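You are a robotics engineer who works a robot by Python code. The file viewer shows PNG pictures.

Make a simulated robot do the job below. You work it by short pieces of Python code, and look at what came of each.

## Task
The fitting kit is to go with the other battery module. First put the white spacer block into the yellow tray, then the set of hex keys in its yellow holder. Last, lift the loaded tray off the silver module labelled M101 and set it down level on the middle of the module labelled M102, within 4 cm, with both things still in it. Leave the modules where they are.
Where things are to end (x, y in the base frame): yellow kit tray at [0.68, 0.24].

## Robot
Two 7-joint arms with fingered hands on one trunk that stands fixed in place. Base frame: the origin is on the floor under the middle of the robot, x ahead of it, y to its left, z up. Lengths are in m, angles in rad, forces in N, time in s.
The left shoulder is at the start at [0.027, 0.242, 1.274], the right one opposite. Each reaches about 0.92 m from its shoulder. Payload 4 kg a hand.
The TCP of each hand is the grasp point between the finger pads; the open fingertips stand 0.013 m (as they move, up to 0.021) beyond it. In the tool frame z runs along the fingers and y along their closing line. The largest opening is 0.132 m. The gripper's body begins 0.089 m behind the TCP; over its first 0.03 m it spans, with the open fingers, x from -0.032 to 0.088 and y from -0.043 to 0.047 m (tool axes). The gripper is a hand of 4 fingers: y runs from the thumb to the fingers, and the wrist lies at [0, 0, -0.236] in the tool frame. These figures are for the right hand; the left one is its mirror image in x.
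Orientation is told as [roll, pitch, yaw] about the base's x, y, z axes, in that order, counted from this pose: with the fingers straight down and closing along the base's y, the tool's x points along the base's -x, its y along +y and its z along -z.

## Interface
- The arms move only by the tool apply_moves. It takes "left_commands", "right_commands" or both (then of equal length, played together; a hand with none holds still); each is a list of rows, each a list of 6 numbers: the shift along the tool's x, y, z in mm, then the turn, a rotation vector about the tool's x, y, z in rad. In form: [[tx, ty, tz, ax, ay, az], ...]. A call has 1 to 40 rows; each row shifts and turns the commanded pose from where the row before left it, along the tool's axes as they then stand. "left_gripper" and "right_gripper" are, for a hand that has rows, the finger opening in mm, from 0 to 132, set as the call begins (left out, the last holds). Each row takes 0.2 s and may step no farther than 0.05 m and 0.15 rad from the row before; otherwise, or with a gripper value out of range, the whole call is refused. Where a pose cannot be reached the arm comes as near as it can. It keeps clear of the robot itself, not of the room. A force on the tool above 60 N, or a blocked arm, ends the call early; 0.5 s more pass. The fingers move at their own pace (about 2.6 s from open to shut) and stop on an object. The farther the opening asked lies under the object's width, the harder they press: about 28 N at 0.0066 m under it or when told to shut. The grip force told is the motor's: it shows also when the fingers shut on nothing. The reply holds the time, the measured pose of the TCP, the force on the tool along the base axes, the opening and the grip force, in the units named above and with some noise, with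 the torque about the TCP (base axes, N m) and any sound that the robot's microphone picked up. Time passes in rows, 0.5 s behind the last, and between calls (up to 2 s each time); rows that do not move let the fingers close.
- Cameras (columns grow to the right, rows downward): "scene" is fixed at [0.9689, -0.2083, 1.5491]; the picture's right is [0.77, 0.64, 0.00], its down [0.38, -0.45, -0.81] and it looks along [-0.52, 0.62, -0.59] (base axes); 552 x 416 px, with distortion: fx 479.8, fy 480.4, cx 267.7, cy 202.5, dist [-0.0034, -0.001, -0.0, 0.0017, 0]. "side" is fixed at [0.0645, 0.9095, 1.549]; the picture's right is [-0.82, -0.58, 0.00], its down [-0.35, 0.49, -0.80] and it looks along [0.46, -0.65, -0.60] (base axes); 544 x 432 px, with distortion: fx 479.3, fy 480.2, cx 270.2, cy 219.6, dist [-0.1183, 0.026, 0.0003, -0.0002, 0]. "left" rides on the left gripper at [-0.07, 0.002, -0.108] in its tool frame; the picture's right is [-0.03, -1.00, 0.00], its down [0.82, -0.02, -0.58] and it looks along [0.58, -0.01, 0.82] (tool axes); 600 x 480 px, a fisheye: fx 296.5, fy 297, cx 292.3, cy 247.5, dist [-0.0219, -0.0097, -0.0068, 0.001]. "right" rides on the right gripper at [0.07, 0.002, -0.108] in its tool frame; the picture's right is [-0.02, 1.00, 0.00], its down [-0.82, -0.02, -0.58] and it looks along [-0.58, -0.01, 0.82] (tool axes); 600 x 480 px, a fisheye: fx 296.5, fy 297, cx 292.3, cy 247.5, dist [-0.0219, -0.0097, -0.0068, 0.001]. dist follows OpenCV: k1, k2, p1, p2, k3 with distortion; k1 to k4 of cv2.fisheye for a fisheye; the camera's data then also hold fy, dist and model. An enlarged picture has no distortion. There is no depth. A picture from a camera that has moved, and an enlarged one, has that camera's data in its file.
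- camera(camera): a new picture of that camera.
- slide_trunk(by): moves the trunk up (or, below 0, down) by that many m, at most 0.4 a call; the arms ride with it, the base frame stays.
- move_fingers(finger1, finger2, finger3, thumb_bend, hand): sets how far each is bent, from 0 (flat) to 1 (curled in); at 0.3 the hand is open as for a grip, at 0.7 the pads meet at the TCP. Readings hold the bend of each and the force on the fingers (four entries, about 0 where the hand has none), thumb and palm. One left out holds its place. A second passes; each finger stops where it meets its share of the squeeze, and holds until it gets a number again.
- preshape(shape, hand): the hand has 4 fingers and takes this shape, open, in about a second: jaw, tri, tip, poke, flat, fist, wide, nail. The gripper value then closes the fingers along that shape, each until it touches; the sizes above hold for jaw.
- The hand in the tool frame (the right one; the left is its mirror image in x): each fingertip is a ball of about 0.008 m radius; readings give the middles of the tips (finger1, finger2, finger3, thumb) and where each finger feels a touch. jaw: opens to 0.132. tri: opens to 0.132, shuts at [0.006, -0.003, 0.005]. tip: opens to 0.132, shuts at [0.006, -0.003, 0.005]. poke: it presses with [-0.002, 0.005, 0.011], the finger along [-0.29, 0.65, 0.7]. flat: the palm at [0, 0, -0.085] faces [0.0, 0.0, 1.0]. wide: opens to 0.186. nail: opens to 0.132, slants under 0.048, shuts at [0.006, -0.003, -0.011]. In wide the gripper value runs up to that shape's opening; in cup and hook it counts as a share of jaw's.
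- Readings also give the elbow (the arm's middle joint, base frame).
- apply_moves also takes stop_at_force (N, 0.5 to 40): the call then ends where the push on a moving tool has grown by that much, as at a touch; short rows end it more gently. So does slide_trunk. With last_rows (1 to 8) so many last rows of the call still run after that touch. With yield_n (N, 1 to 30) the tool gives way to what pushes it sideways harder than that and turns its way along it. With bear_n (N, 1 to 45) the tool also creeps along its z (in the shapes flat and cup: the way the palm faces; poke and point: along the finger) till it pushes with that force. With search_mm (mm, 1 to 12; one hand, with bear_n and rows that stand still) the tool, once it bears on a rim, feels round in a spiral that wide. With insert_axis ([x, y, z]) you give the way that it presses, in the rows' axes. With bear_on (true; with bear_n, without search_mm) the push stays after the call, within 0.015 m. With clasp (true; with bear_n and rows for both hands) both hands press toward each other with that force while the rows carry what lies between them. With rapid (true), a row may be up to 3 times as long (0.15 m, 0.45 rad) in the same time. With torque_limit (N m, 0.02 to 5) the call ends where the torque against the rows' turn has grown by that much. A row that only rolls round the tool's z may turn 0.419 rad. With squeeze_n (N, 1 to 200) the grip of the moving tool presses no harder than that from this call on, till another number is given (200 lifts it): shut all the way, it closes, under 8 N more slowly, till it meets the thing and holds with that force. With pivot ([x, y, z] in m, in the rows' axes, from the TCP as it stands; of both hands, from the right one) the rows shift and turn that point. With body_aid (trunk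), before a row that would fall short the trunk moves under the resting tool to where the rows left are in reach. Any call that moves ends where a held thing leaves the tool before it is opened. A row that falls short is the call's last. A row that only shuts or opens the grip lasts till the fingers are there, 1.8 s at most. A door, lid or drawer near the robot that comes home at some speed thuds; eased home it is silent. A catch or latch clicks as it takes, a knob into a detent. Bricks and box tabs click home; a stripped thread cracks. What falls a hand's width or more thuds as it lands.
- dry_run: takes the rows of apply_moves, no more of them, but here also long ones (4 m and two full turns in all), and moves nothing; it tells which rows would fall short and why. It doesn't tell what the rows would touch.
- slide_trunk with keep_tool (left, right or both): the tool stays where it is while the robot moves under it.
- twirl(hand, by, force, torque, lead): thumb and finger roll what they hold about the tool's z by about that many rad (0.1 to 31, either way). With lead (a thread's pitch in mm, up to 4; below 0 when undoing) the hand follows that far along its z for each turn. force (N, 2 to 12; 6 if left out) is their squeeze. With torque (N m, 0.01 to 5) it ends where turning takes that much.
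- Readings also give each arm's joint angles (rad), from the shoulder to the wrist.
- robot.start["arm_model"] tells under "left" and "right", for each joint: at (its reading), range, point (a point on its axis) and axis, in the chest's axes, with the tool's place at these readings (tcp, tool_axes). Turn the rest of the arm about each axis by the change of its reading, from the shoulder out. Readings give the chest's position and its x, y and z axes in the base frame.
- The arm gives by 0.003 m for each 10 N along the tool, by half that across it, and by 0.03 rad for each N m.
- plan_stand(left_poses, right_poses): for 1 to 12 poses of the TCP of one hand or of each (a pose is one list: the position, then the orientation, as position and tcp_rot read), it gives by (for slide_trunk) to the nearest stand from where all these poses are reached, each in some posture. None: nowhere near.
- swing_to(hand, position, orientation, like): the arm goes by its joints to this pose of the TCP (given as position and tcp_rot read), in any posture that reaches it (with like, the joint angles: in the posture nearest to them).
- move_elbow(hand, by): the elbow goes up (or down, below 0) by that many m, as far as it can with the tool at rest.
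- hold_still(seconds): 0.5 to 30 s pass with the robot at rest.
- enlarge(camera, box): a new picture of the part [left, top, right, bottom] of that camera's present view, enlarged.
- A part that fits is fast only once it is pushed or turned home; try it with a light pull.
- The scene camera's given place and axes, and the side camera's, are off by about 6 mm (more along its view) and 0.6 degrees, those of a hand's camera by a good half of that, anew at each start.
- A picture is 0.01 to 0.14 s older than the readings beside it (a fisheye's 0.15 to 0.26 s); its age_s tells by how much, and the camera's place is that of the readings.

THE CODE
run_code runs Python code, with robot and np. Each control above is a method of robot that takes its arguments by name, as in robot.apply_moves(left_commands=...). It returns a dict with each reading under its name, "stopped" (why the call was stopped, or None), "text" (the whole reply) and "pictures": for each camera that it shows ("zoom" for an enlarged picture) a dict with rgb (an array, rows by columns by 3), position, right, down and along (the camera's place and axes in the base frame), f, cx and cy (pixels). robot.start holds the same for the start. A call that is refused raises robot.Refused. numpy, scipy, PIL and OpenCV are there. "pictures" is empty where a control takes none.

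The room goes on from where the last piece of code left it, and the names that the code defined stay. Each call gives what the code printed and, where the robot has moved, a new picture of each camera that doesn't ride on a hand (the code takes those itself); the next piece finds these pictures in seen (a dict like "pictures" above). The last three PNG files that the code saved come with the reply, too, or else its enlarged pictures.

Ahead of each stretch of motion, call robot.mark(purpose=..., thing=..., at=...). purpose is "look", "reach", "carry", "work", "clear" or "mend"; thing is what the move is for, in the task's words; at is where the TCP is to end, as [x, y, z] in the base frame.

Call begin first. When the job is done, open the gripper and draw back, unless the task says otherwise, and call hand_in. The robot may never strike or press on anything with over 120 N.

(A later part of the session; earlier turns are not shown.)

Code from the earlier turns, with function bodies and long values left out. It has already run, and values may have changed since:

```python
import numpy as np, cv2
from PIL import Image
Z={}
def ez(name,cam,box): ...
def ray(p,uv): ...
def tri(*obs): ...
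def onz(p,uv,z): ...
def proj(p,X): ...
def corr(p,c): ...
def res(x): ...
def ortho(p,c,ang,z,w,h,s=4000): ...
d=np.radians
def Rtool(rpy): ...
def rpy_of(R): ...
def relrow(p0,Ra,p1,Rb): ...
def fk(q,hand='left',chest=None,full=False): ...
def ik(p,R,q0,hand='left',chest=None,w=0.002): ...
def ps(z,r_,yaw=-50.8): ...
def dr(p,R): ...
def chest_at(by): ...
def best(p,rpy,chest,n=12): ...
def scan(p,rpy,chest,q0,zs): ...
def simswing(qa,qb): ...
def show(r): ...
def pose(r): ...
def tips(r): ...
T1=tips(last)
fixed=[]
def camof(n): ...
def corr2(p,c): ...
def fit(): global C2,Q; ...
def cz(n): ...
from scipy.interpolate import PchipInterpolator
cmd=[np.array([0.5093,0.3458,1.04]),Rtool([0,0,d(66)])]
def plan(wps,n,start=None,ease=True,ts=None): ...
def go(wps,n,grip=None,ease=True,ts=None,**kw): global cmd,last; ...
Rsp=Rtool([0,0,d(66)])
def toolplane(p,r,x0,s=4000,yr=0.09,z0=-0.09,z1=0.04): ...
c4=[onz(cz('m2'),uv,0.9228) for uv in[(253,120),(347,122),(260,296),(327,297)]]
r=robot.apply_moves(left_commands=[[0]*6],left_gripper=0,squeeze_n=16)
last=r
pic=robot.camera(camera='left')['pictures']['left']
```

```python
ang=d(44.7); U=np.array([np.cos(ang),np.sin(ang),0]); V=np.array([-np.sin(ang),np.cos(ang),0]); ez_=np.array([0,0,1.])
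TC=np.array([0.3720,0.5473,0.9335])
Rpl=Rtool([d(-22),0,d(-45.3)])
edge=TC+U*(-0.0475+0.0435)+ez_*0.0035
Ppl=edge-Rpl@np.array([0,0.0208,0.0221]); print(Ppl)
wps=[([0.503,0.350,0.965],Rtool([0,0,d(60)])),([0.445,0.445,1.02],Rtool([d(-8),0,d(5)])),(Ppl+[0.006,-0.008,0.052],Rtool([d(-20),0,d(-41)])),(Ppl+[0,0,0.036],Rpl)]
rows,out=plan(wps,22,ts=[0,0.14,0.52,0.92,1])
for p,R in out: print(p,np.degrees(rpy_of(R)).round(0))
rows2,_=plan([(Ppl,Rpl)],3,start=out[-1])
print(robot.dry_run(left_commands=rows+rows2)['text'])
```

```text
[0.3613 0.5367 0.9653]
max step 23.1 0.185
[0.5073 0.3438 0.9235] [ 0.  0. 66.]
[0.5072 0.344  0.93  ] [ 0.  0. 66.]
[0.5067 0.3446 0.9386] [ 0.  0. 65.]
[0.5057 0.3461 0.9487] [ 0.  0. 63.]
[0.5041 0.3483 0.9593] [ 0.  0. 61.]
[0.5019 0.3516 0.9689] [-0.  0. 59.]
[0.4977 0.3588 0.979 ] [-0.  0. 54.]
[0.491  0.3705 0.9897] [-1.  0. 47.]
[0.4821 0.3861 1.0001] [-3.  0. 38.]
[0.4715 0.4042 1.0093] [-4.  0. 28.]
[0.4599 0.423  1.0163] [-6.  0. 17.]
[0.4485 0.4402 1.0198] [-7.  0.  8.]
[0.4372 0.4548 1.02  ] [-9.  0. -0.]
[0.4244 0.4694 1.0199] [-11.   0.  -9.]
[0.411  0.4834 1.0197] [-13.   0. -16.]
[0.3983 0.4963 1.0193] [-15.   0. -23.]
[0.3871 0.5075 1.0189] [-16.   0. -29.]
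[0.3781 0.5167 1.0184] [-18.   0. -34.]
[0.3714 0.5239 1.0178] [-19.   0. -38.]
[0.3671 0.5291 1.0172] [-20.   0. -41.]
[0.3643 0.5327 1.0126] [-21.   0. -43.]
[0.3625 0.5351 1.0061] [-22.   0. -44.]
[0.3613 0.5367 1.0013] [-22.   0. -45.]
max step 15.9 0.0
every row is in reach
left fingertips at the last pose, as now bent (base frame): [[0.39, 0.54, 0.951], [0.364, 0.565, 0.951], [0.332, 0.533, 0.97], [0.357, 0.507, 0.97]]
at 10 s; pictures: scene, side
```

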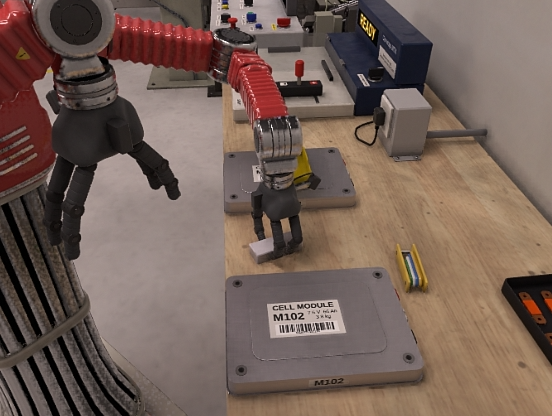

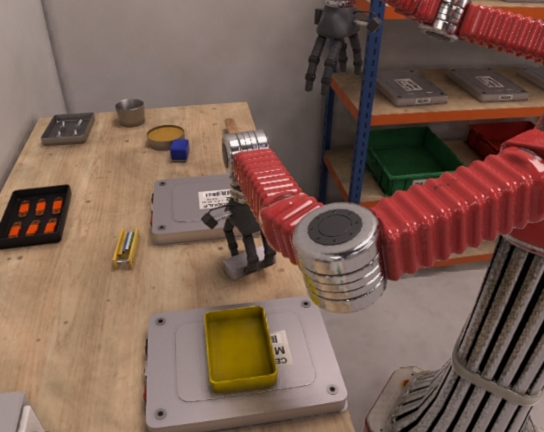

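```python
def plan(wps,n=None,start=None,ease=True,ts=None,v=0.03,w=0.14):
    p0,R_0=start if start is not None else cmd
    Ps=np.array([p0]+[np.array(x[0],float) for x in wps]); Rs=[R_0]+[x[1] for x in wps]
    E=np.array([rpy_of(R) for R in Rs]); E[:,2]=np.unwrap(E[:,2])
    if ts is None:
        L=np.maximum(np.linalg.norm(np.diff(Ps,axis=0),axis=1),v/w*np.linalg.norm(np.diff(E,axis=0),axis=1))+1e-6
        ts=np.r_[0,np.cumsum(L)]/L.sum()
    f=PchipInterpolator(ts,np.c_[Ps,E]); uu=np.linspace(0,1,600); S=f(uu)
    c=np.r_[0,np.cumsum(np.maximum(np.linalg.norm(np.diff(S[:,:3],axis=0),axis=1)/v,np.linalg.norm(np.diff(S[:,3:],axis=0),axis=1)/w)+1e-9)]
    def prof(n):
        k=np.arange(n); s=np.minimum(1,np.minimum(k+1,n-k)/3.5) if ease else np.ones(n); return s
    if n is None:
        n=1
        while prof(n).sum()<c[-1]: n+=1
    s=np.r_[0,np.cumsum(prof(n))]; s=s/s[-1]*c[-1]
    S=f(np.interp(s,c,uu)); out=[(x[:3],Rtool(x[3:])) for x in S]
    rows=[relrow(*out[i],*out[i+1]) for i in range(n)]
    a=np.array(rows); print('rows',n,'max step',np.linalg.norm(a[:,:3],axis=1).max().round(1),np.linalg.norm(a[:,3:],axis=1).max().round(3))
    return rows,out
def go(wps,n=None,grip=None,ease=True,ts=None,v=0.03,w=0.14,**kw):
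    global cmd,last
    rows,out=plan(wps,n,ease=ease,ts=ts,v=v,w=w)
    if grip is not None: kw['left_gripper']=grip
    r=robot.apply_moves(left_commands=rows,**kw); last=r
    cmd=list(out[-1]) if not r['stopped'] else list(pose(r))
    show(r); print('err mm',(np.array(r['left_position'])-out[-1][0])*1000)
    return r
robot.mark(purpose='carry',thing='white spacer block',at=[float(x) for x in Ppl])
r=go(wps,ts=[0,0.14,0.52,0.9,1],v=0.025)
pic=robot.camera(camera='left')['pictures']['left']; Z['m3']=pic; Image.fromarray(pic['rgb']).save('a.png')
Image.fromarray(ez('s_p1','scene',[240,115,340,200])['rgb']).save('b.png')
Image.fromarray(ez('d_p1','side',[170,260,330,400])['rgb']).save('c.png')
```

```text
rows 18 max step 21.7 0.14
stopped None
t 13.8
left_position [0.3616, 0.5371, 1.0019]
left_tcp_rot [-0.384, 0.002, -0.791]
left_ft_force [-0.3, 0.0, -0.8]
left_torque [0.02, 0.0, -0.04]
left_gripper_width 0.0353
left_gripper_force 16.6
left_finger forces [14.4, 14.6, 14.4, 0.1, 14.1, 0.1]
left_fingertips [[-0.0175, 0.0262, 0.0049], [0.0177, 0.0258, 0.0047], [0.0176, -0.0245, 0.0049], [-0.0176, -0.0241, 0.0047]]
left_joint angles [1.112, 1.447, -1.171, 1.522, -1.339, 1.738, -2.283]
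left_elbow [0.0977, 0.5892, 1.2523]
chest position [0.0084, -0.001, 1.2746]
["left joints allow a turn about the tool's z of: [0.698, -5.236]"]
err mm [0.2667 0.3556 0.6174]
at 14 s; pictures: scene, side, a.png, b.png, c.png
```

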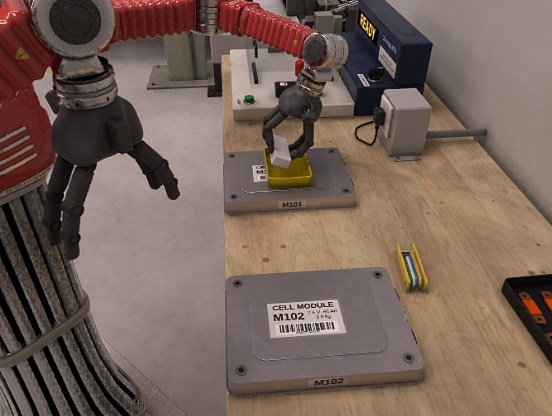

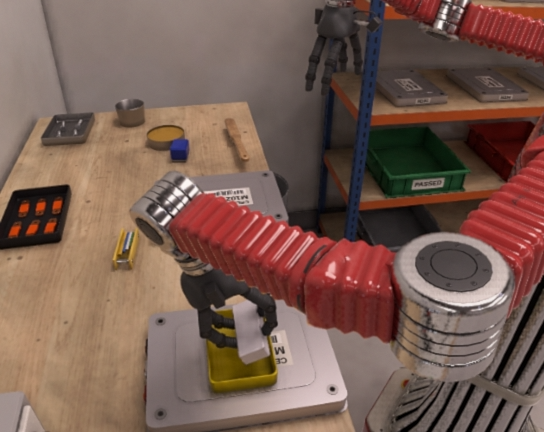

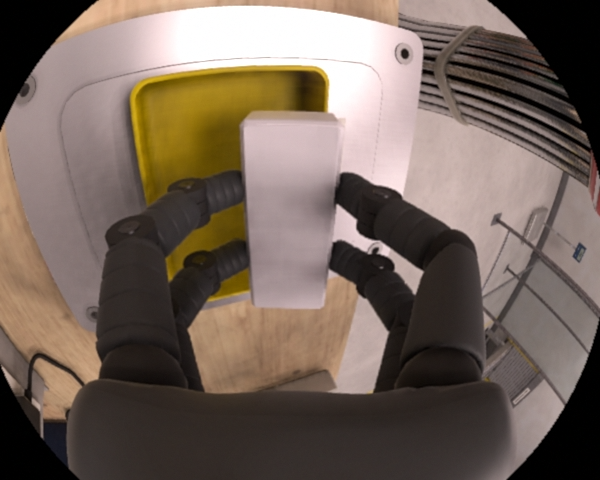

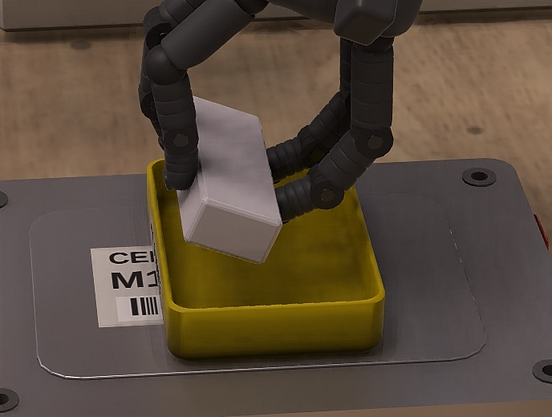

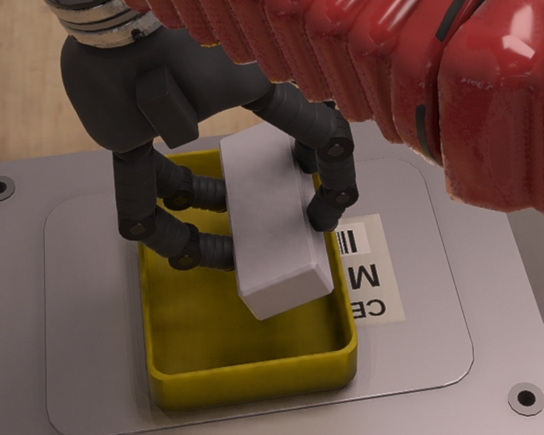

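```python
def box_edges(c,A,h):
    E=[]
    for i in range(3):
        j,k=[x for x in range(3) if x!=i]
        for a in(-1,1):
            for b in(-1,1):
                m=c+a*h[j]*A[:,j]+b*h[k]*A[:,k]; E.append((m-h[i]*A[:,i],m+h[i]*A[:,i]))
    return E
def overlay(p,edges,sc=1.5,col=(0,255,0),im=None):
    if im is None: im=cv2.resize((255*(p['rgb']/255.)**0.7).astype(np.uint8),None,fx=sc,fy=sc,interpolation=cv2.INTER_CUBIC)
    for a,b in edges:
        uv=(proj(p,np.linspace(a,b,12))+0.5)*sc-0.5
        cv2.polylines(im,[np.round(uv*16).astype(np.int32)],False,col,1,cv2.LINE_AA,4)
    return im
At=np.array([U,V,ez_]).T
P_,R_=pose(last)
eb=box_edges(P_+R_@np.array([0,0.0008,0.0101]),R_,[0.05,0.02,0.012])
et=box_edges(TC+ez_*0.030,At,[0.05,0.07,0.0])+box_edges(TC+ez_*0.030,At,[0.0475,0.0675,0.0])
Image.fromarray(np.hstack([overlay(cz('s_p1'),eb+et)[:620],overlay(cz('d_p1'),eb+et)[:620]])).save('a.png')
Image.fromarray(overlay(cz('m3'),eb+et,2.2)).save('b.png')
```

```text
at 14 s; pictures: a.png, b.png
```

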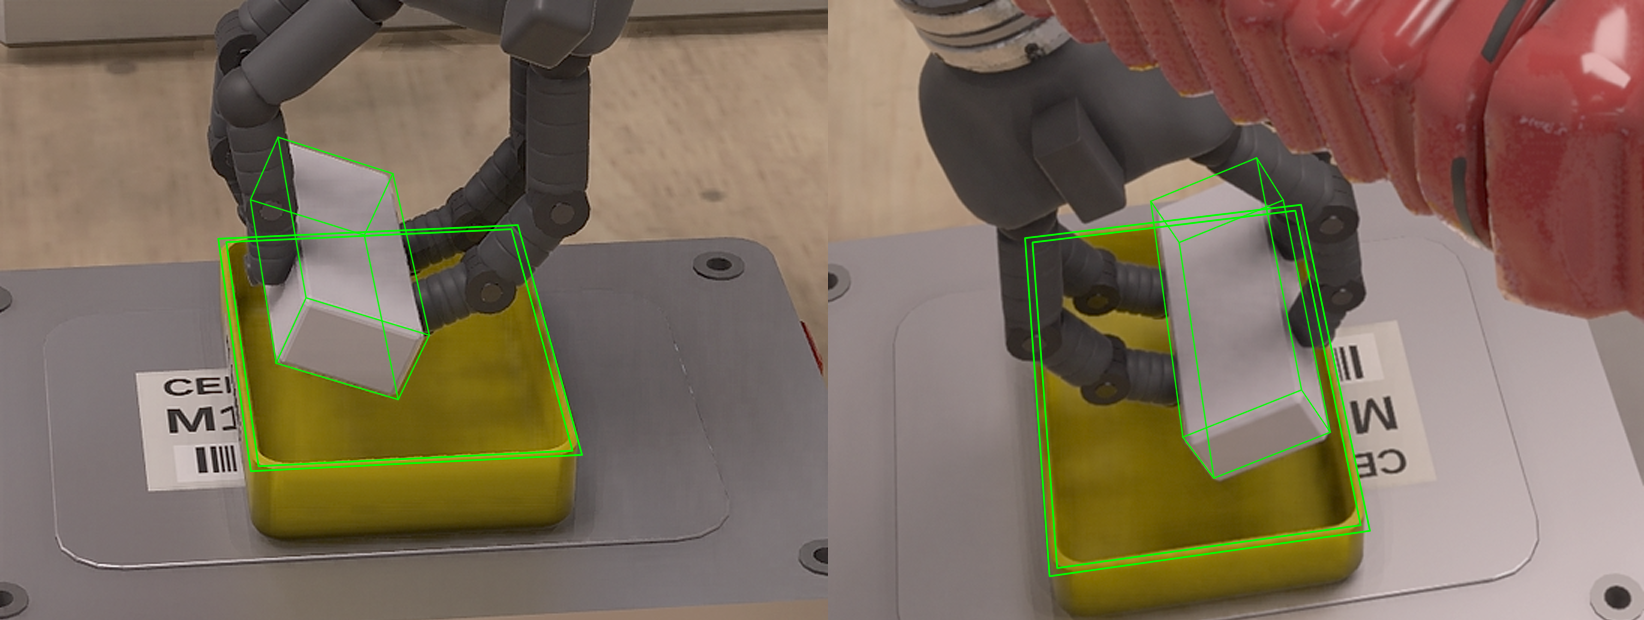

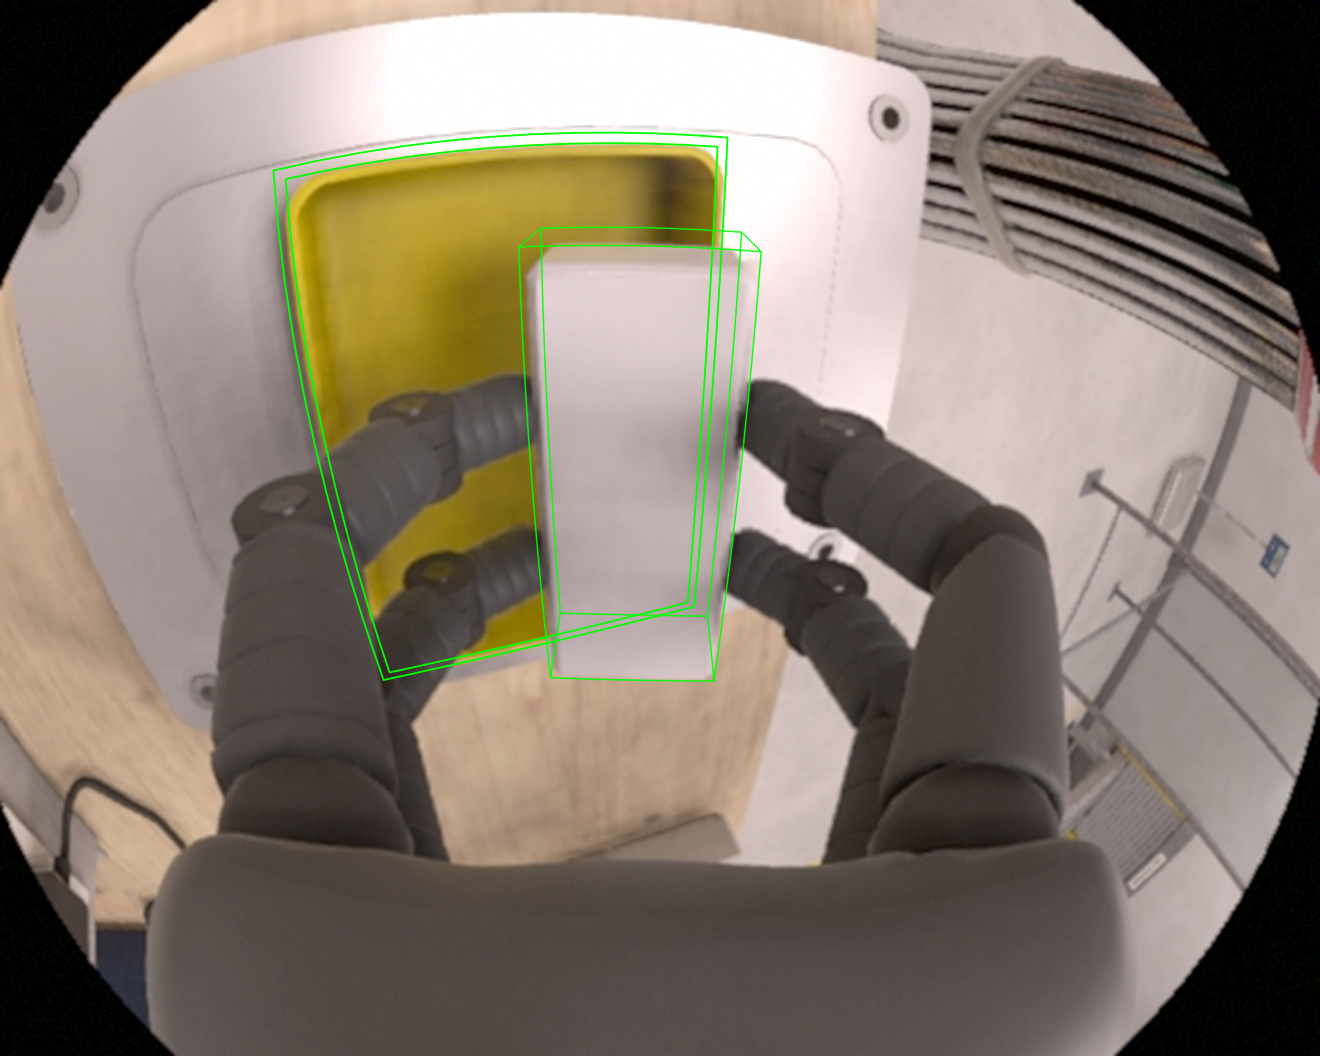

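```python
r=go([(Ppl+U*(-0.0003)+[0,0,-0.0005],Rpl)],v=0.008,stop_at_force=3)
print(tips(r))
Image.fromarray(ez('s_p2','scene',[245,125,335,200])['rgb']).save('a.png')
Image.fromarray(ez('d_p2','side',[180,280,320,400])['rgb']).save('b.png')
```

```text
rows 8 max step 6.7 0.0
stopped stopped in row 8 (left hand): the force on the tool changed by as much as was asked; the commanded pose now lies on the row's line, as far along as the tool got
t 16.3
left_position [0.3599, 0.5362, 0.9684]
left_tcp_rot [-0.382, 0.002, -0.791]
left_ft_force [0.5, 0.1, 0.3]
left_torque [0.02, -0.01, 0.01]
left_gripper_width 0.0353
left_gripper_force 16.3
left_finger forces [14.6, 14.7, 14.6, 0.0, 14.5, 0.0]
left_fingertips [[-0.0175, 0.0262, 0.0049], [0.0177, 0.0258, 0.0047], [0.0176, -0.0245, 0.0049], [-0.0176, -0.0241, 0.0047]]
left_joint angles [1.056, 1.431, -1.196, 1.506, -1.351, 1.66, -2.306]
left_elbow [0.1, 0.5909, 1.2452]
chest position [0.0084, -0.0011, 1.2746]
["left joints allow a turn about the tool's z of: [0.698, -5.236]", "stopped in row 8 (left hand): the force on the tool changed by as much as was asked; the commanded pose now lies on the row's line, as far along as the tool got"]
err mm [-1.2201 -0.3334  3.6174]
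[[0.3882 0.5396 0.9541]
 [0.3632 0.5644 0.9545]
 [0.3301 0.5314 0.973 ]
 [0.3551 0.5067 0.973 ]]
at 16 s; pictures: scene, side, a.png, b.png
```

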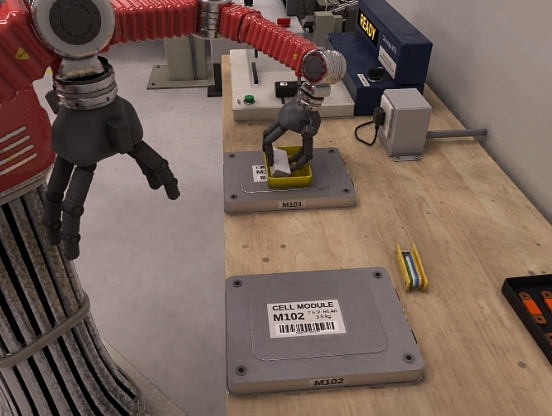

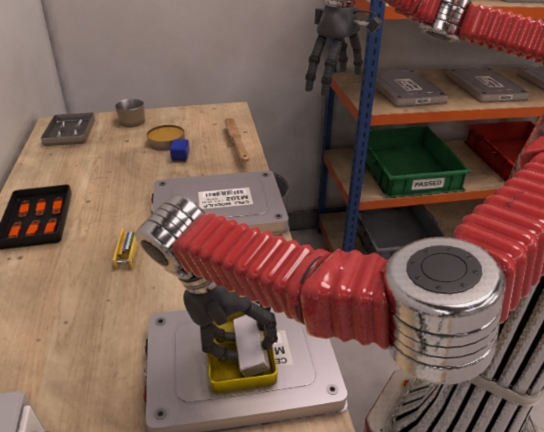

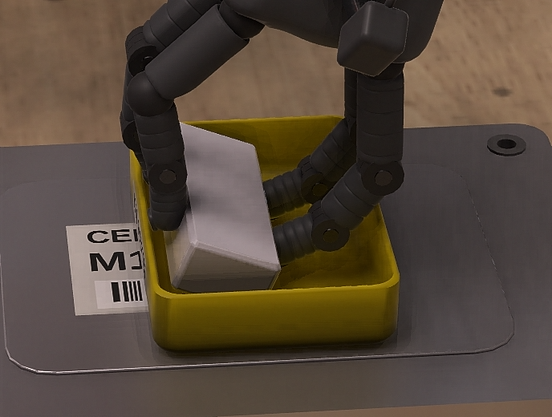

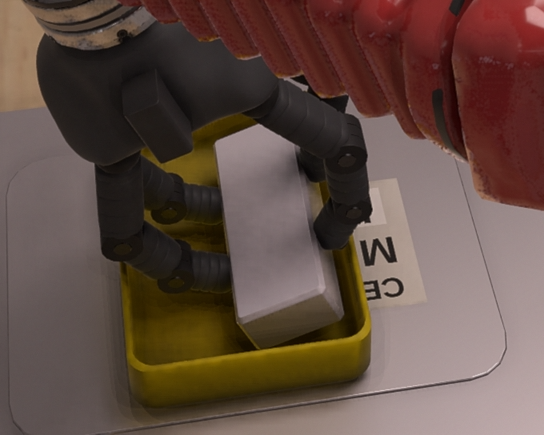

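```python
robot.mark(purpose='clear',thing='white spacer block',at=[0.362,0.538,1.01])
r=robot.apply_moves(left_commands=[[0]*6],left_gripper=46); last=r; show(r); print(tips(r))
Image.fromarray(ez('s_p3','scene',[245,125,335,200])['rgb']).save('a.png')
Image.fromarray(ez('d_p3','side',[180,280,320,400])['rgb']).save('b.png')
```

```text
stopped None
t 17.8
left_position [0.3601, 0.536, 0.968]
left_tcp_rot [-0.384, 0.002, -0.791]
left_ft_force [1.1, 0.9, 1.0]
left_torque [0.01, 0.0, -0.01]
left_gripper_width 0.0449
left_gripper_force 0.0
left_finger forces [0.1, 0.0, 0.5, 0.0, 0.0, 0.0]
left_fingertips [[-0.0172, 0.0302, 0.0058], [0.0181, 0.0307, 0.0051], [0.0178, -0.0296, 0.0045], [-0.0174, -0.0294, 0.0052]]
left_joint angles [1.056, 1.429, -1.196, 1.504, -1.351, 1.662, -2.306]
left_elbow [0.101, 0.5893, 1.2452]
chest position [0.0086, -0.001, 1.2746]
["left joints allow a turn about the tool's z of: [0.698, -5.236]"]
[[0.3905 0.542  0.9513]
 [0.3662 0.5676 0.9518]
 [0.3269 0.5282 0.975 ]
 [0.3516 0.5031 0.9742]]
at 18 s; pictures: scene, side, a.png, b.png
```

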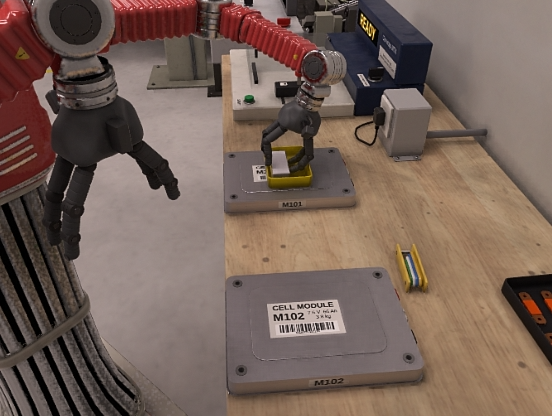

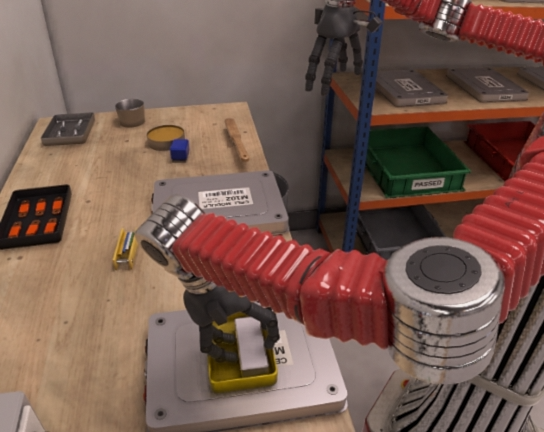

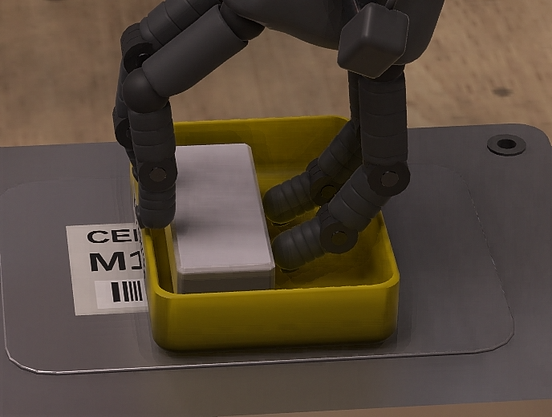

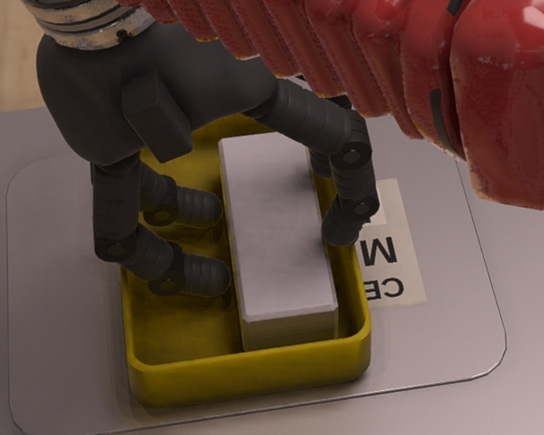

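```python
def tf(X): return np.round(At.T@(X-TC)*1000,1)
for nm,a,b in [('far,+V',(248,145),(243,318)),('far,-V',(273,266),(219,140))]:
    x,e=tri((cz('s_p3'),a),(cz('d_p3'),b)); print(nm,tf(x),e)
print(tf(onz(cz('s_p3'),(178,271),0.9615)),tf(onz(cz('d_p3'),(337,306),0.9615)))
print([tf(x) for x in tips(last)])
ims=[ortho(cz(n),TC[:2],44.7,0.9625,0.13,0.17) for n in['s_p3','d_p3']]
Image.fromarray(np.hstack(ims)).save('a.png')
```

```text
far,+V [ 1.1 49.7 28.6] [0.2, 0.2]
far,-V [  0.8 -47.1  28.4] [0.1, 0.1]
[-37.9 -46.8  28. ] [-37.7  49.7  28. ]
[array([  9.4, -16.8,  17.8]), array([10.2, 18.5, 18.3]), array([-45.5,  18.1,  41.5]), array([-45.6, -17.1,  40.7])]
at 18 s; pictures: a.png
```

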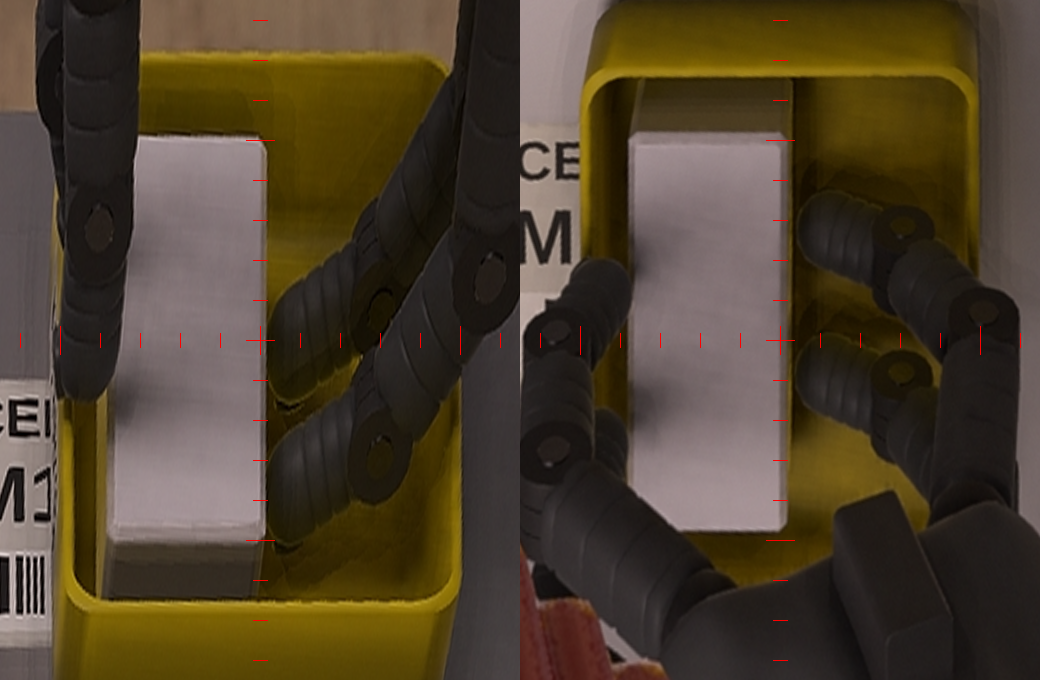

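```python
cmd=[np.array([0.3601,0.5361,0.968]),Rpl]
pn=cmd[0]-U*0.008+ez_*0.003
robot.mark(purpose='work',thing='white spacer block',at=[float(x) for x in pn])
r=go([(pn,Rpl)],3,ease=False)
ez('s_p4','scene',[245,125,335,200]);ez('d_p4','side',[180,280,320,400])
ims=[ortho(cz(n),TC[:2],44.7,0.9625,0.13,0.17) for n in['s_p4','d_p4']]
Image.fromarray(np.hstack(ims)).save('a.png')
Rhx=Rtool([d(11.5),0,d(-50.8)])
Hov=np.array([0.700,0.447,0.995])
wps=[(cmd[0]+U*0.004+ez_*0.035,Rtool([d(-20),0,d(-45.3)])),([0.43,0.525,1.03],Rtool([d(-12),0,d(-46)])),(Hov,Rhx)]
rows,out=plan(wps,v=0.035)
for p,R in out: print(p,np.degrees(rpy_of(R)).round(0))
print(robot.dry_run(left_commands=rows)['text'])
```

```text
rows 3 max step 2.8 0.0
stopped None
t 18.7
left_position [0.3561, 0.5308, 0.9697]
left_tcp_rot [-0.382, 0.002, -0.789]
left_ft_force [-0.6, 0.6, 0.0]
left_torque [-0.02, 0.0, 0.0]
left_gripper_width 0.0461
left_gripper_force 0.0
left_finger forces [0.1, 0.1, 0.0, 0.1, 0.0, 0.1]
left_fingertips [[-0.0172, 0.0302, 0.0058], [0.0181, 0.0307, 0.0051], [0.0181, -0.0312, 0.0056], [-0.0174, -0.0294, 0.0052]]
left_joint angles [1.052, 1.447, -1.194, 1.539, -1.344, 1.655, -2.286]
left_elbow [0.0943, 0.5891, 1.2485]
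chest position [0.0086, -0.001, 1.2746]
["left joints allow a turn about the tool's z of: [0.698, -5.236]"]
err mm [ 1.6864  0.3272 -1.3   ]
rows 15 max step 32.2 0.055
[0.3544 0.5305 0.971 ] [-22.   0. -45.]
[0.3546 0.5315 0.9801] [-22.   0. -45.]
[0.3559 0.533  0.9984] [-21.   0. -45.]
[0.3724 0.5319 1.0181] [-18.   0. -45.]
[0.403  0.5285 1.0271] [-15.   0. -46.]
[0.4348 0.5243 1.03  ] [-12.   0. -46.]
[0.4665 0.5188 1.0299] [ -8.   0. -46.]
[0.4981 0.5123 1.0294] [ -5.   0. -47.]
[0.5294 0.5049 1.0282] [ -2.   0. -47.]
[0.5604 0.4966 1.026 ] [  0.   0. -48.]
[0.5911 0.4873 1.0225] [  3.   0. -48.]
[0.6213 0.4773 1.0175] [  6.   0. -49.]
[0.6509 0.4666 1.0108] [  8.   0. -50.]
[0.6757 0.457  1.0036] [ 10.   0. -50.]
[0.692  0.4504 0.998 ] [ 11.   0. -51.]
[0.7   0.447 0.995] [ 12.   0. -51.]
every row is in reach
left fingertips at the last pose, as now bent (base frame): [[0.736, 0.453, 0.995], [0.714, 0.481, 0.995], [0.667, 0.443, 0.983], [0.69, 0.416, 0.983]]
at 19 s; pictures: scene, side, a.png
```

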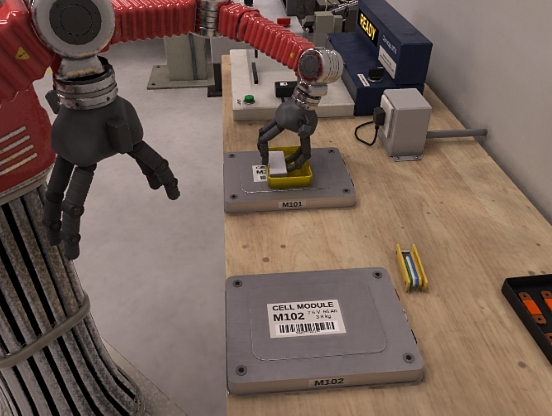

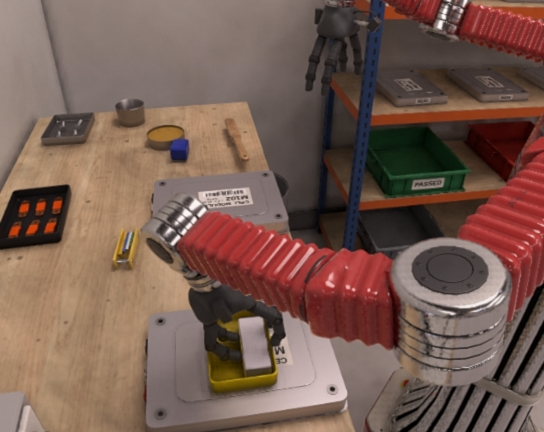

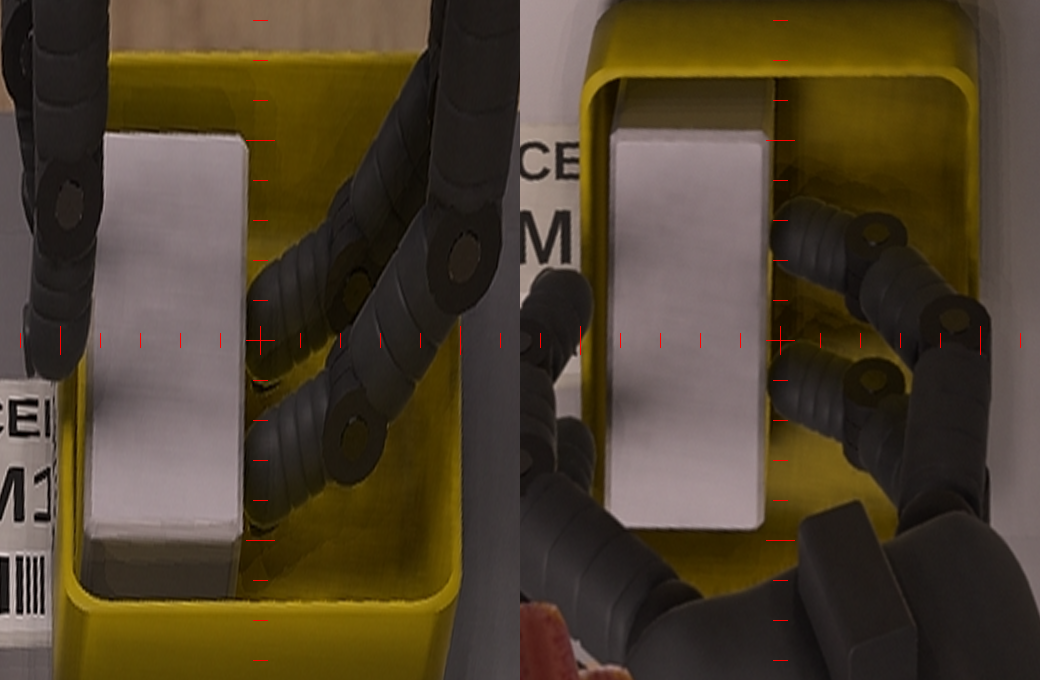

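```python
robot.mark(purpose='reach',thing='set of hex keys in its yellow holder',at=[0.7374,0.462,0.924])
wps=[(cmd[0]+U*0.010+ez_*0.033,Rtool([d(-20),0,d(-45.3)])),([0.43,0.528,1.025],Rtool([d(-12),0,d(-46)])),(Hov,Rhx)]
r=go(wps,v=0.035,grip=50)
print(r['chest axes'],r['right_position'],r['right_joint angles'])
pic=robot.camera(camera='left')['pictures']['left']; Z['m4']=pic; Image.fromarray(pic['rgb']).save('a.png')
```

```text
rows 14 max step 34.5 0.063
stopped None
t 21.9
left_position [0.7003, 0.4477, 0.9926]
left_tcp_rot [0.197, 0.001, -0.885]
left_ft_force [0.6, -0.2, -0.8]
left_torque [0.01, -0.01, -0.04]
left_gripper_width 0.051
left_gripper_force 0.1
left_finger forces [0.0, 0.1, 0.1, 0.0, 0.0, 0.0]
left_fingertips [[-0.0182, 0.0328, 0.0044], [0.018, 0.0334, 0.0047], [0.0179, -0.0329, 0.0058], [-0.0177, -0.0322, 0.0058]]
left_joint angles [1.405, 0.572, -1.208, 0.67, -2.009, 1.456, -2.386]
left_elbow [0.3331, 0.4104, 1.2245]
chest position [0.0088, -0.0011, 1.2746]
["left joints allow a turn about the tool's z of: [0.524, -5.585]"]
err mm [ 0.3  0.7 -2.4]
[[0.9996, -0.0001, -0.0283], [0.0001, 1.0, 0.0], [0.0283, 0.0, 0.9996]] [0.5187, 0.0226, 1.1962] [1.627, 0.084, -1.127, 1.3, 1.475, -2.009, -0.368]
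at 22 s; pictures: scene, side, a.png
```

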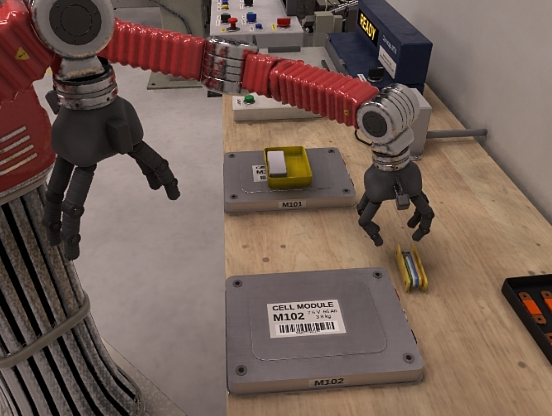

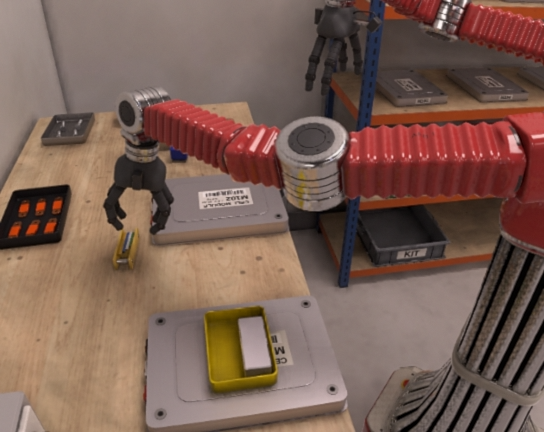

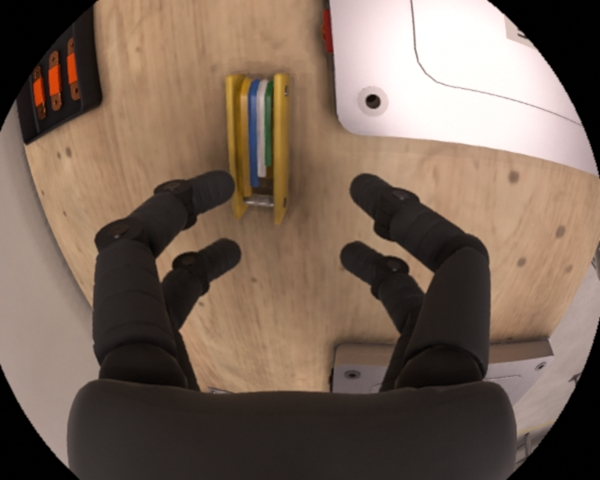

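```python
r=robot.slide_trunk(by=-0.21,keep_tool='left'); last=r; show(r)
print(r['chest axes'],r['right_position'],r['right_tcp_rot'],r['right_ft_force'],r['right_joint angles'],r['trunk travel left (down, up)'])
pic=robot.camera(camera='left')['pictures']['left']; Z['m5']=pic
Image.fromarray(ez('m_hex','left',[180,50,400,240])['rgb']).save('a.png')
Image.fromarray(ez('s_h2','scene',[345,195,455,301])['rgb']).save('b.png')
Image.fromarray(ez('d_h2','side',[85,175,195,279])['rgb']).save('c.png')
```

```text
stopped None
t 25.7
left_position [0.702, 0.4479, 0.9932]
left_tcp_rot [0.199, 0.001, -0.885]
left_ft_force [-0.1, 0.4, -0.2]
left_torque [0.01, 0.0, -0.01]
left_gripper_width 0.051
left_gripper_force 0.1
left_finger forces [0.0, 0.0, 0.1, 0.0, 0.0, 0.0]
left_fingertips [[-0.0182, 0.0328, 0.0044], [0.018, 0.0334, 0.0047], [0.0179, -0.0329, 0.0058], [-0.0177, -0.0322, 0.0058]]
left_joint angles [1.845, 0.642, -1.175, 0.82, -1.984, 1.827, -2.361]
left_elbow [0.3564, 0.4323, 1.1056]
chest position [0.0427, -0.0011, 1.066]
[[0.9867, 0.0, -0.1627], [0.0, 1.0, -0.0001], [0.1627, 0.0001, 0.9867]] [0.5168, 0.0219, 0.9865] [-0.001, 0.0, -0.001] [0.5, -0.1, 0.3] [1.761, 0.122, -1.134, 1.45, 1.545, -2.011, -0.243] [-0.291, 0.464]
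at 26 s; pictures: scene, side, a.png, b.png, c.png
```

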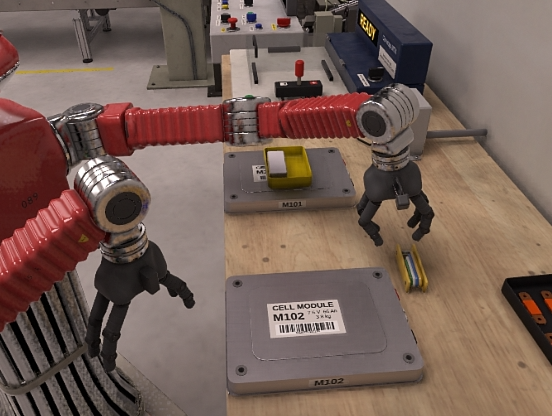

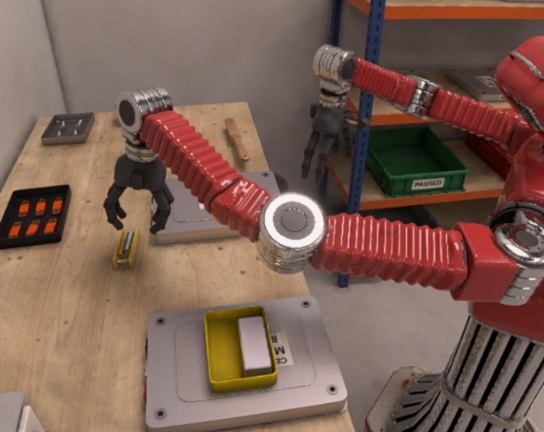

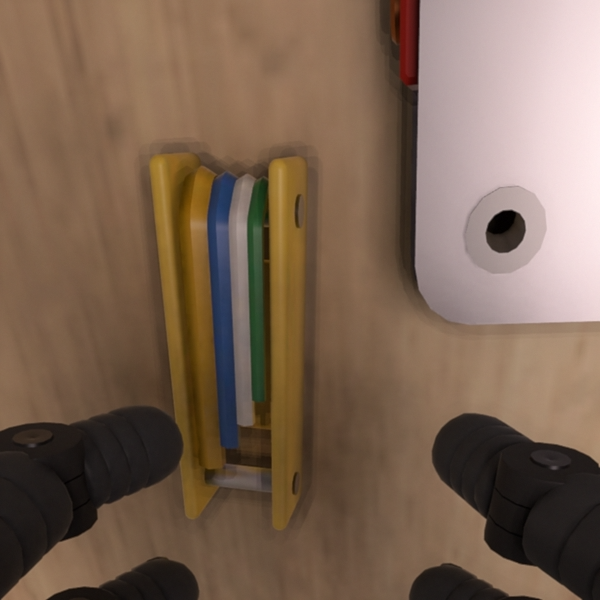

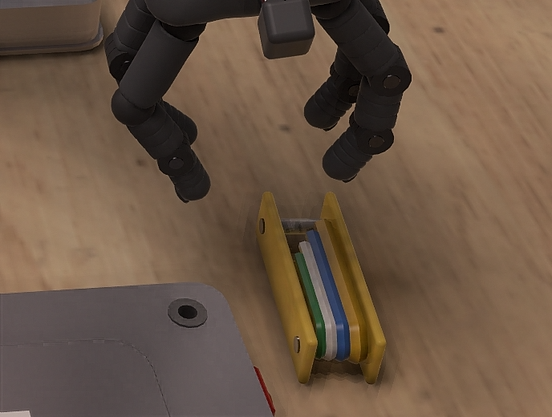

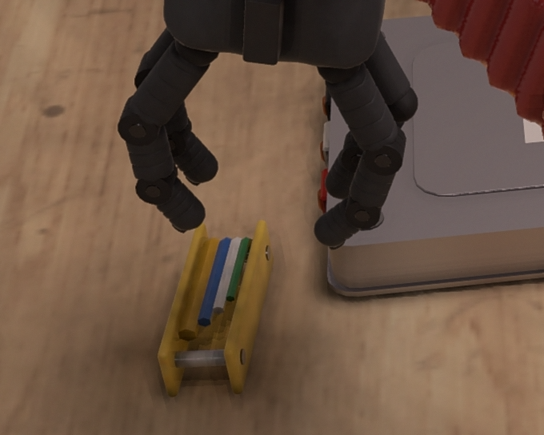

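```python
CH2=(np.array(last['chest position']),np.array(last['chest axes']).T)
print('fk check',fk(last['left_joint angles'],'left',CH2)[0],last['left_position'])
ah=d(39.2); Uh=np.array([np.cos(ah),np.sin(ah),0]); Vh=np.array([-np.sin(ah),np.cos(ah),0]); Ah=np.array([Uh,Vh,ez_]).T
HC=np.array([0.7374,0.4620,0.9133])
eh=box_edges(HC,Ah,[0.0178,0.0525,0.0137])
def circ(im,p,Xs,sc,rad=0.008,col=(0,255,255)):
    for X in Xs:
        u=(proj(p,X)[0]+.5)*sc-.5; rr=rad*p['f']/((X-p['position'])@p['along'])*sc
        cv2.circle(im,(int(u[0]*16),int(u[1]*16)),int(rr*16),col,1,cv2.LINE_AA,4)
    return im
Image.fromarray(np.hstack([circ(overlay(cz(n),eh),cz(n),tips(last),1.5)[:620] for n in('s_h2','d_h2')])).save('a.png')
Image.fromarray(overlay(cz('m_hex'),eh)).save('b.png')
M2=np.array([0.6806,0.2351,0.9])
for uv in[(416,240),(418,290),(440,317),(470,323),(560,322)]:
    X=onz(cz('m_hex'),uv,0.932); print(np.round(At.T@(X-M2)*1000),np.round(Ah.T@(X-HC)*1000))
shd=fk(last['left_joint angles'],'left',CH2,True)[2][1]
for ro,pi_ in[(11.5,0),(10,0),(9,0),(8,0),(9,4),(8,6),(9,-4)]:
    R=Rtool([d(ro),d(pi_),d(-50.8)])
    for dv in(0,0.008):
        P_=HC+Vh*dv; P_[2]=0.925
        print(ro,pi_,dv,np.linalg.norm(P_-R[:,2]*0.2365-shd).round(4),np.linalg.norm(P_+ez_*0.022-Uh*0.004-R[:,2]*0.2365-shd).round(4))
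```

```text
fk check [0.7006 0.4458 0.9966] [0.702, 0.4479, 0.9932]
[146.  90.  32.] [-50. -36.  19.]
[146. 102.  32.] [-52. -25.  19.]
[140. 108.  32.] [-59. -19.  19.]
[132. 110.  32.] [-66. -18.  19.]
[111. 110.  32.] [-87. -20.  19.]
11.5 0 0 0.6735 0.6733
11.5 0 0.008 0.6705 0.6703
10 0 0 0.6793 0.679
10 0 0.008 0.6763 0.676
9 0 0 0.6831 0.6828
9 0 0.008 0.6801 0.6799
8 0 0 0.6869 0.6867
8 0 0.008 0.684 0.6837
9 4 0 0.6893 0.689
9 4 0.008 0.6862 0.6859
8 6 0 0.6962 0.6959
8 6 0.008 0.6931 0.6928
9 -4 0 0.6771 0.6768
9 -4 0.008 0.6743 0.674
at 26 s; pictures: a.png, b.png
```

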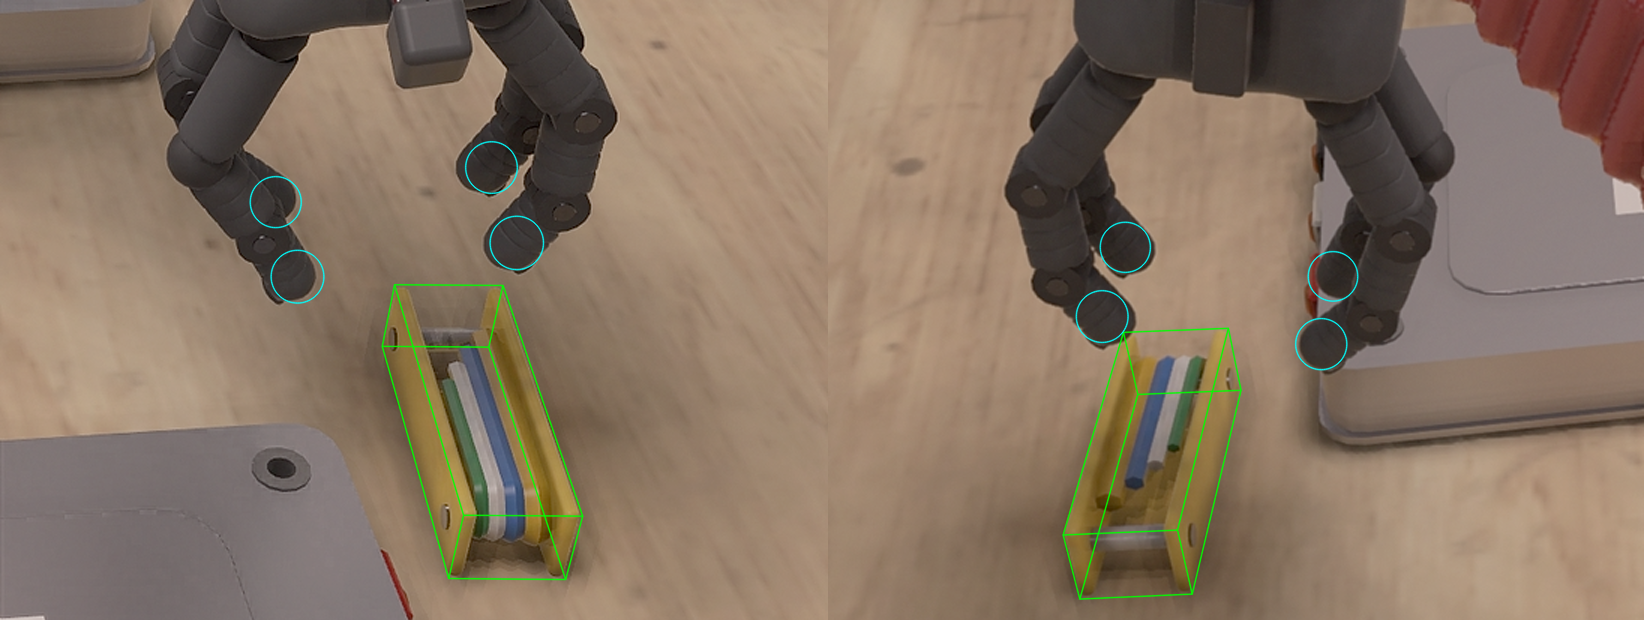

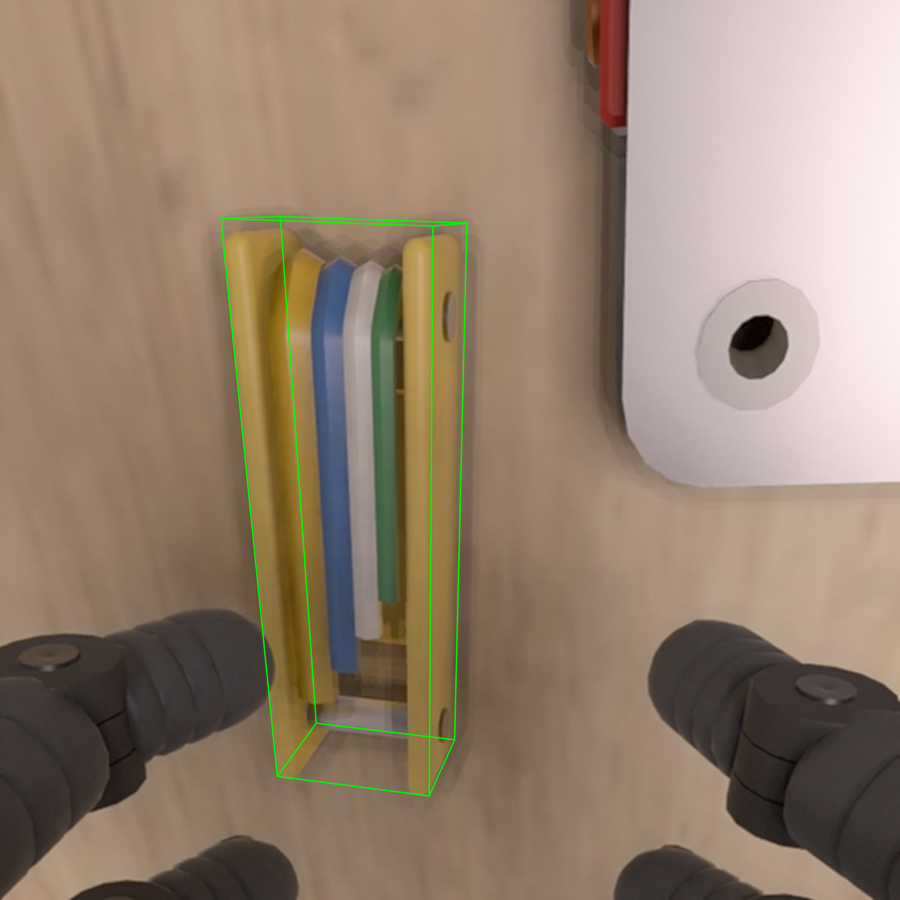

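```python
Rhx=Rtool([d(9.3),d(-2),d(-50.8)])
Pg=HC+Vh*0.013; Pg[2]=0.9255
cmd=[np.array([0.7012,0.4475,0.9940]),Rtool([d(11.5),0,d(-50.8)])]
wps=[(Pg-Uh*0.007+ez_*0.032+Vh*0.001,Rtool([d(10.3),d(-2),d(-50.8)])),(Pg,Rhx)]
rows,out=plan(wps,v=0.018)
for p,R in out: print(np.round(Ah.T@(p-HC)*1000,1),np.linalg.norm(p-R[:,2]*0.2365-shd).round(4))
t=robot.dry_run(left_commands=rows)['text']; print(t)
if t.startswith('every'):
    robot.mark(purpose='reach',thing='set of hex keys in its yellow holder',at=[float(x) for x in Pg])
    r=go(wps,v=0.018)
    print([np.round(Ah.T@(x-HC)*1000,1) for x in tips(r)])
    ez('s_h3','scene',[360,215,455,301]);ez('d_h3','side',[85,195,175,279])
    Image.fromarray(np.hstack([circ(overlay(cz(n),eh),cz(n),tips(last),1.5)[:620] for n in('s_h3','d_h3')])).save('a.png')
    pic=robot.camera(camera='left')['pictures']['left']; Z['m6']=pic; Image.fromarray(pic['rgb']).save('b.png')
```

```text
rows 8 max step 14.9 0.013
[-37.2  11.6  80.7] 0.6487
[-33.8  12.   78.1] 0.6509
[-27.3  12.7  72.7] 0.6552
[-18.5  13.6  63.5] 0.661
[-10.1  14.1  51.2] 0.6667
[-4.7 13.8 37.3] 0.6707
[-1.6 13.4 24.9] 0.6731
[-0.3 13.2 16.4] 0.6741
[ 0.  13.  12.2] 0.6743
every row is in reach
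left fingertips at the last pose, as now bent (base frame): [[0.767, 0.48, 0.925], [0.744, 0.507, 0.924], [0.694, 0.466, 0.913], [0.717, 0.438, 0.915]]
rows 8 max step 14.9 0.013
stopped None
t 27.6
left_position [0.7294, 0.4736, 0.924]
left_tcp_rot [0.163, -0.033, -0.889]
left_ft_force [-0.4, 0.5, -0.6]
left_torque [-0.01, 0.02, -0.01]
left_gripper_width 0.051
left_gripper_force 0.0
left_finger forces [0.1, 0.1, 0.0, 0.1, 0.0, 0.0]
left_fingertips [[-0.0182, 0.0328, 0.0044], [0.018, 0.0334, 0.0047], [0.0179, -0.0329, 0.0058], [-0.0177, -0.0322, 0.0058]]
left_joint angles [1.787, 0.552, -1.187, 0.513, -1.979, 1.658, -2.539]
left_elbow [0.3782, 0.4015, 1.0895]
chest position [0.0428, -0.0009, 1.0659]
["left joints allow a turn about the tool's z of: [0.349, -5.585]"]
err mm [ 0.2164  1.5257 -1.5   ]
[array([34.2, -4.2, 12.3]), array([34.9, 32. , 10.9]), array([-30.3,  31.6,  -0.9]), array([-29.7,  -3.9,   0.3])]
at 28 s; pictures: scene, side, a.png, b.png
```

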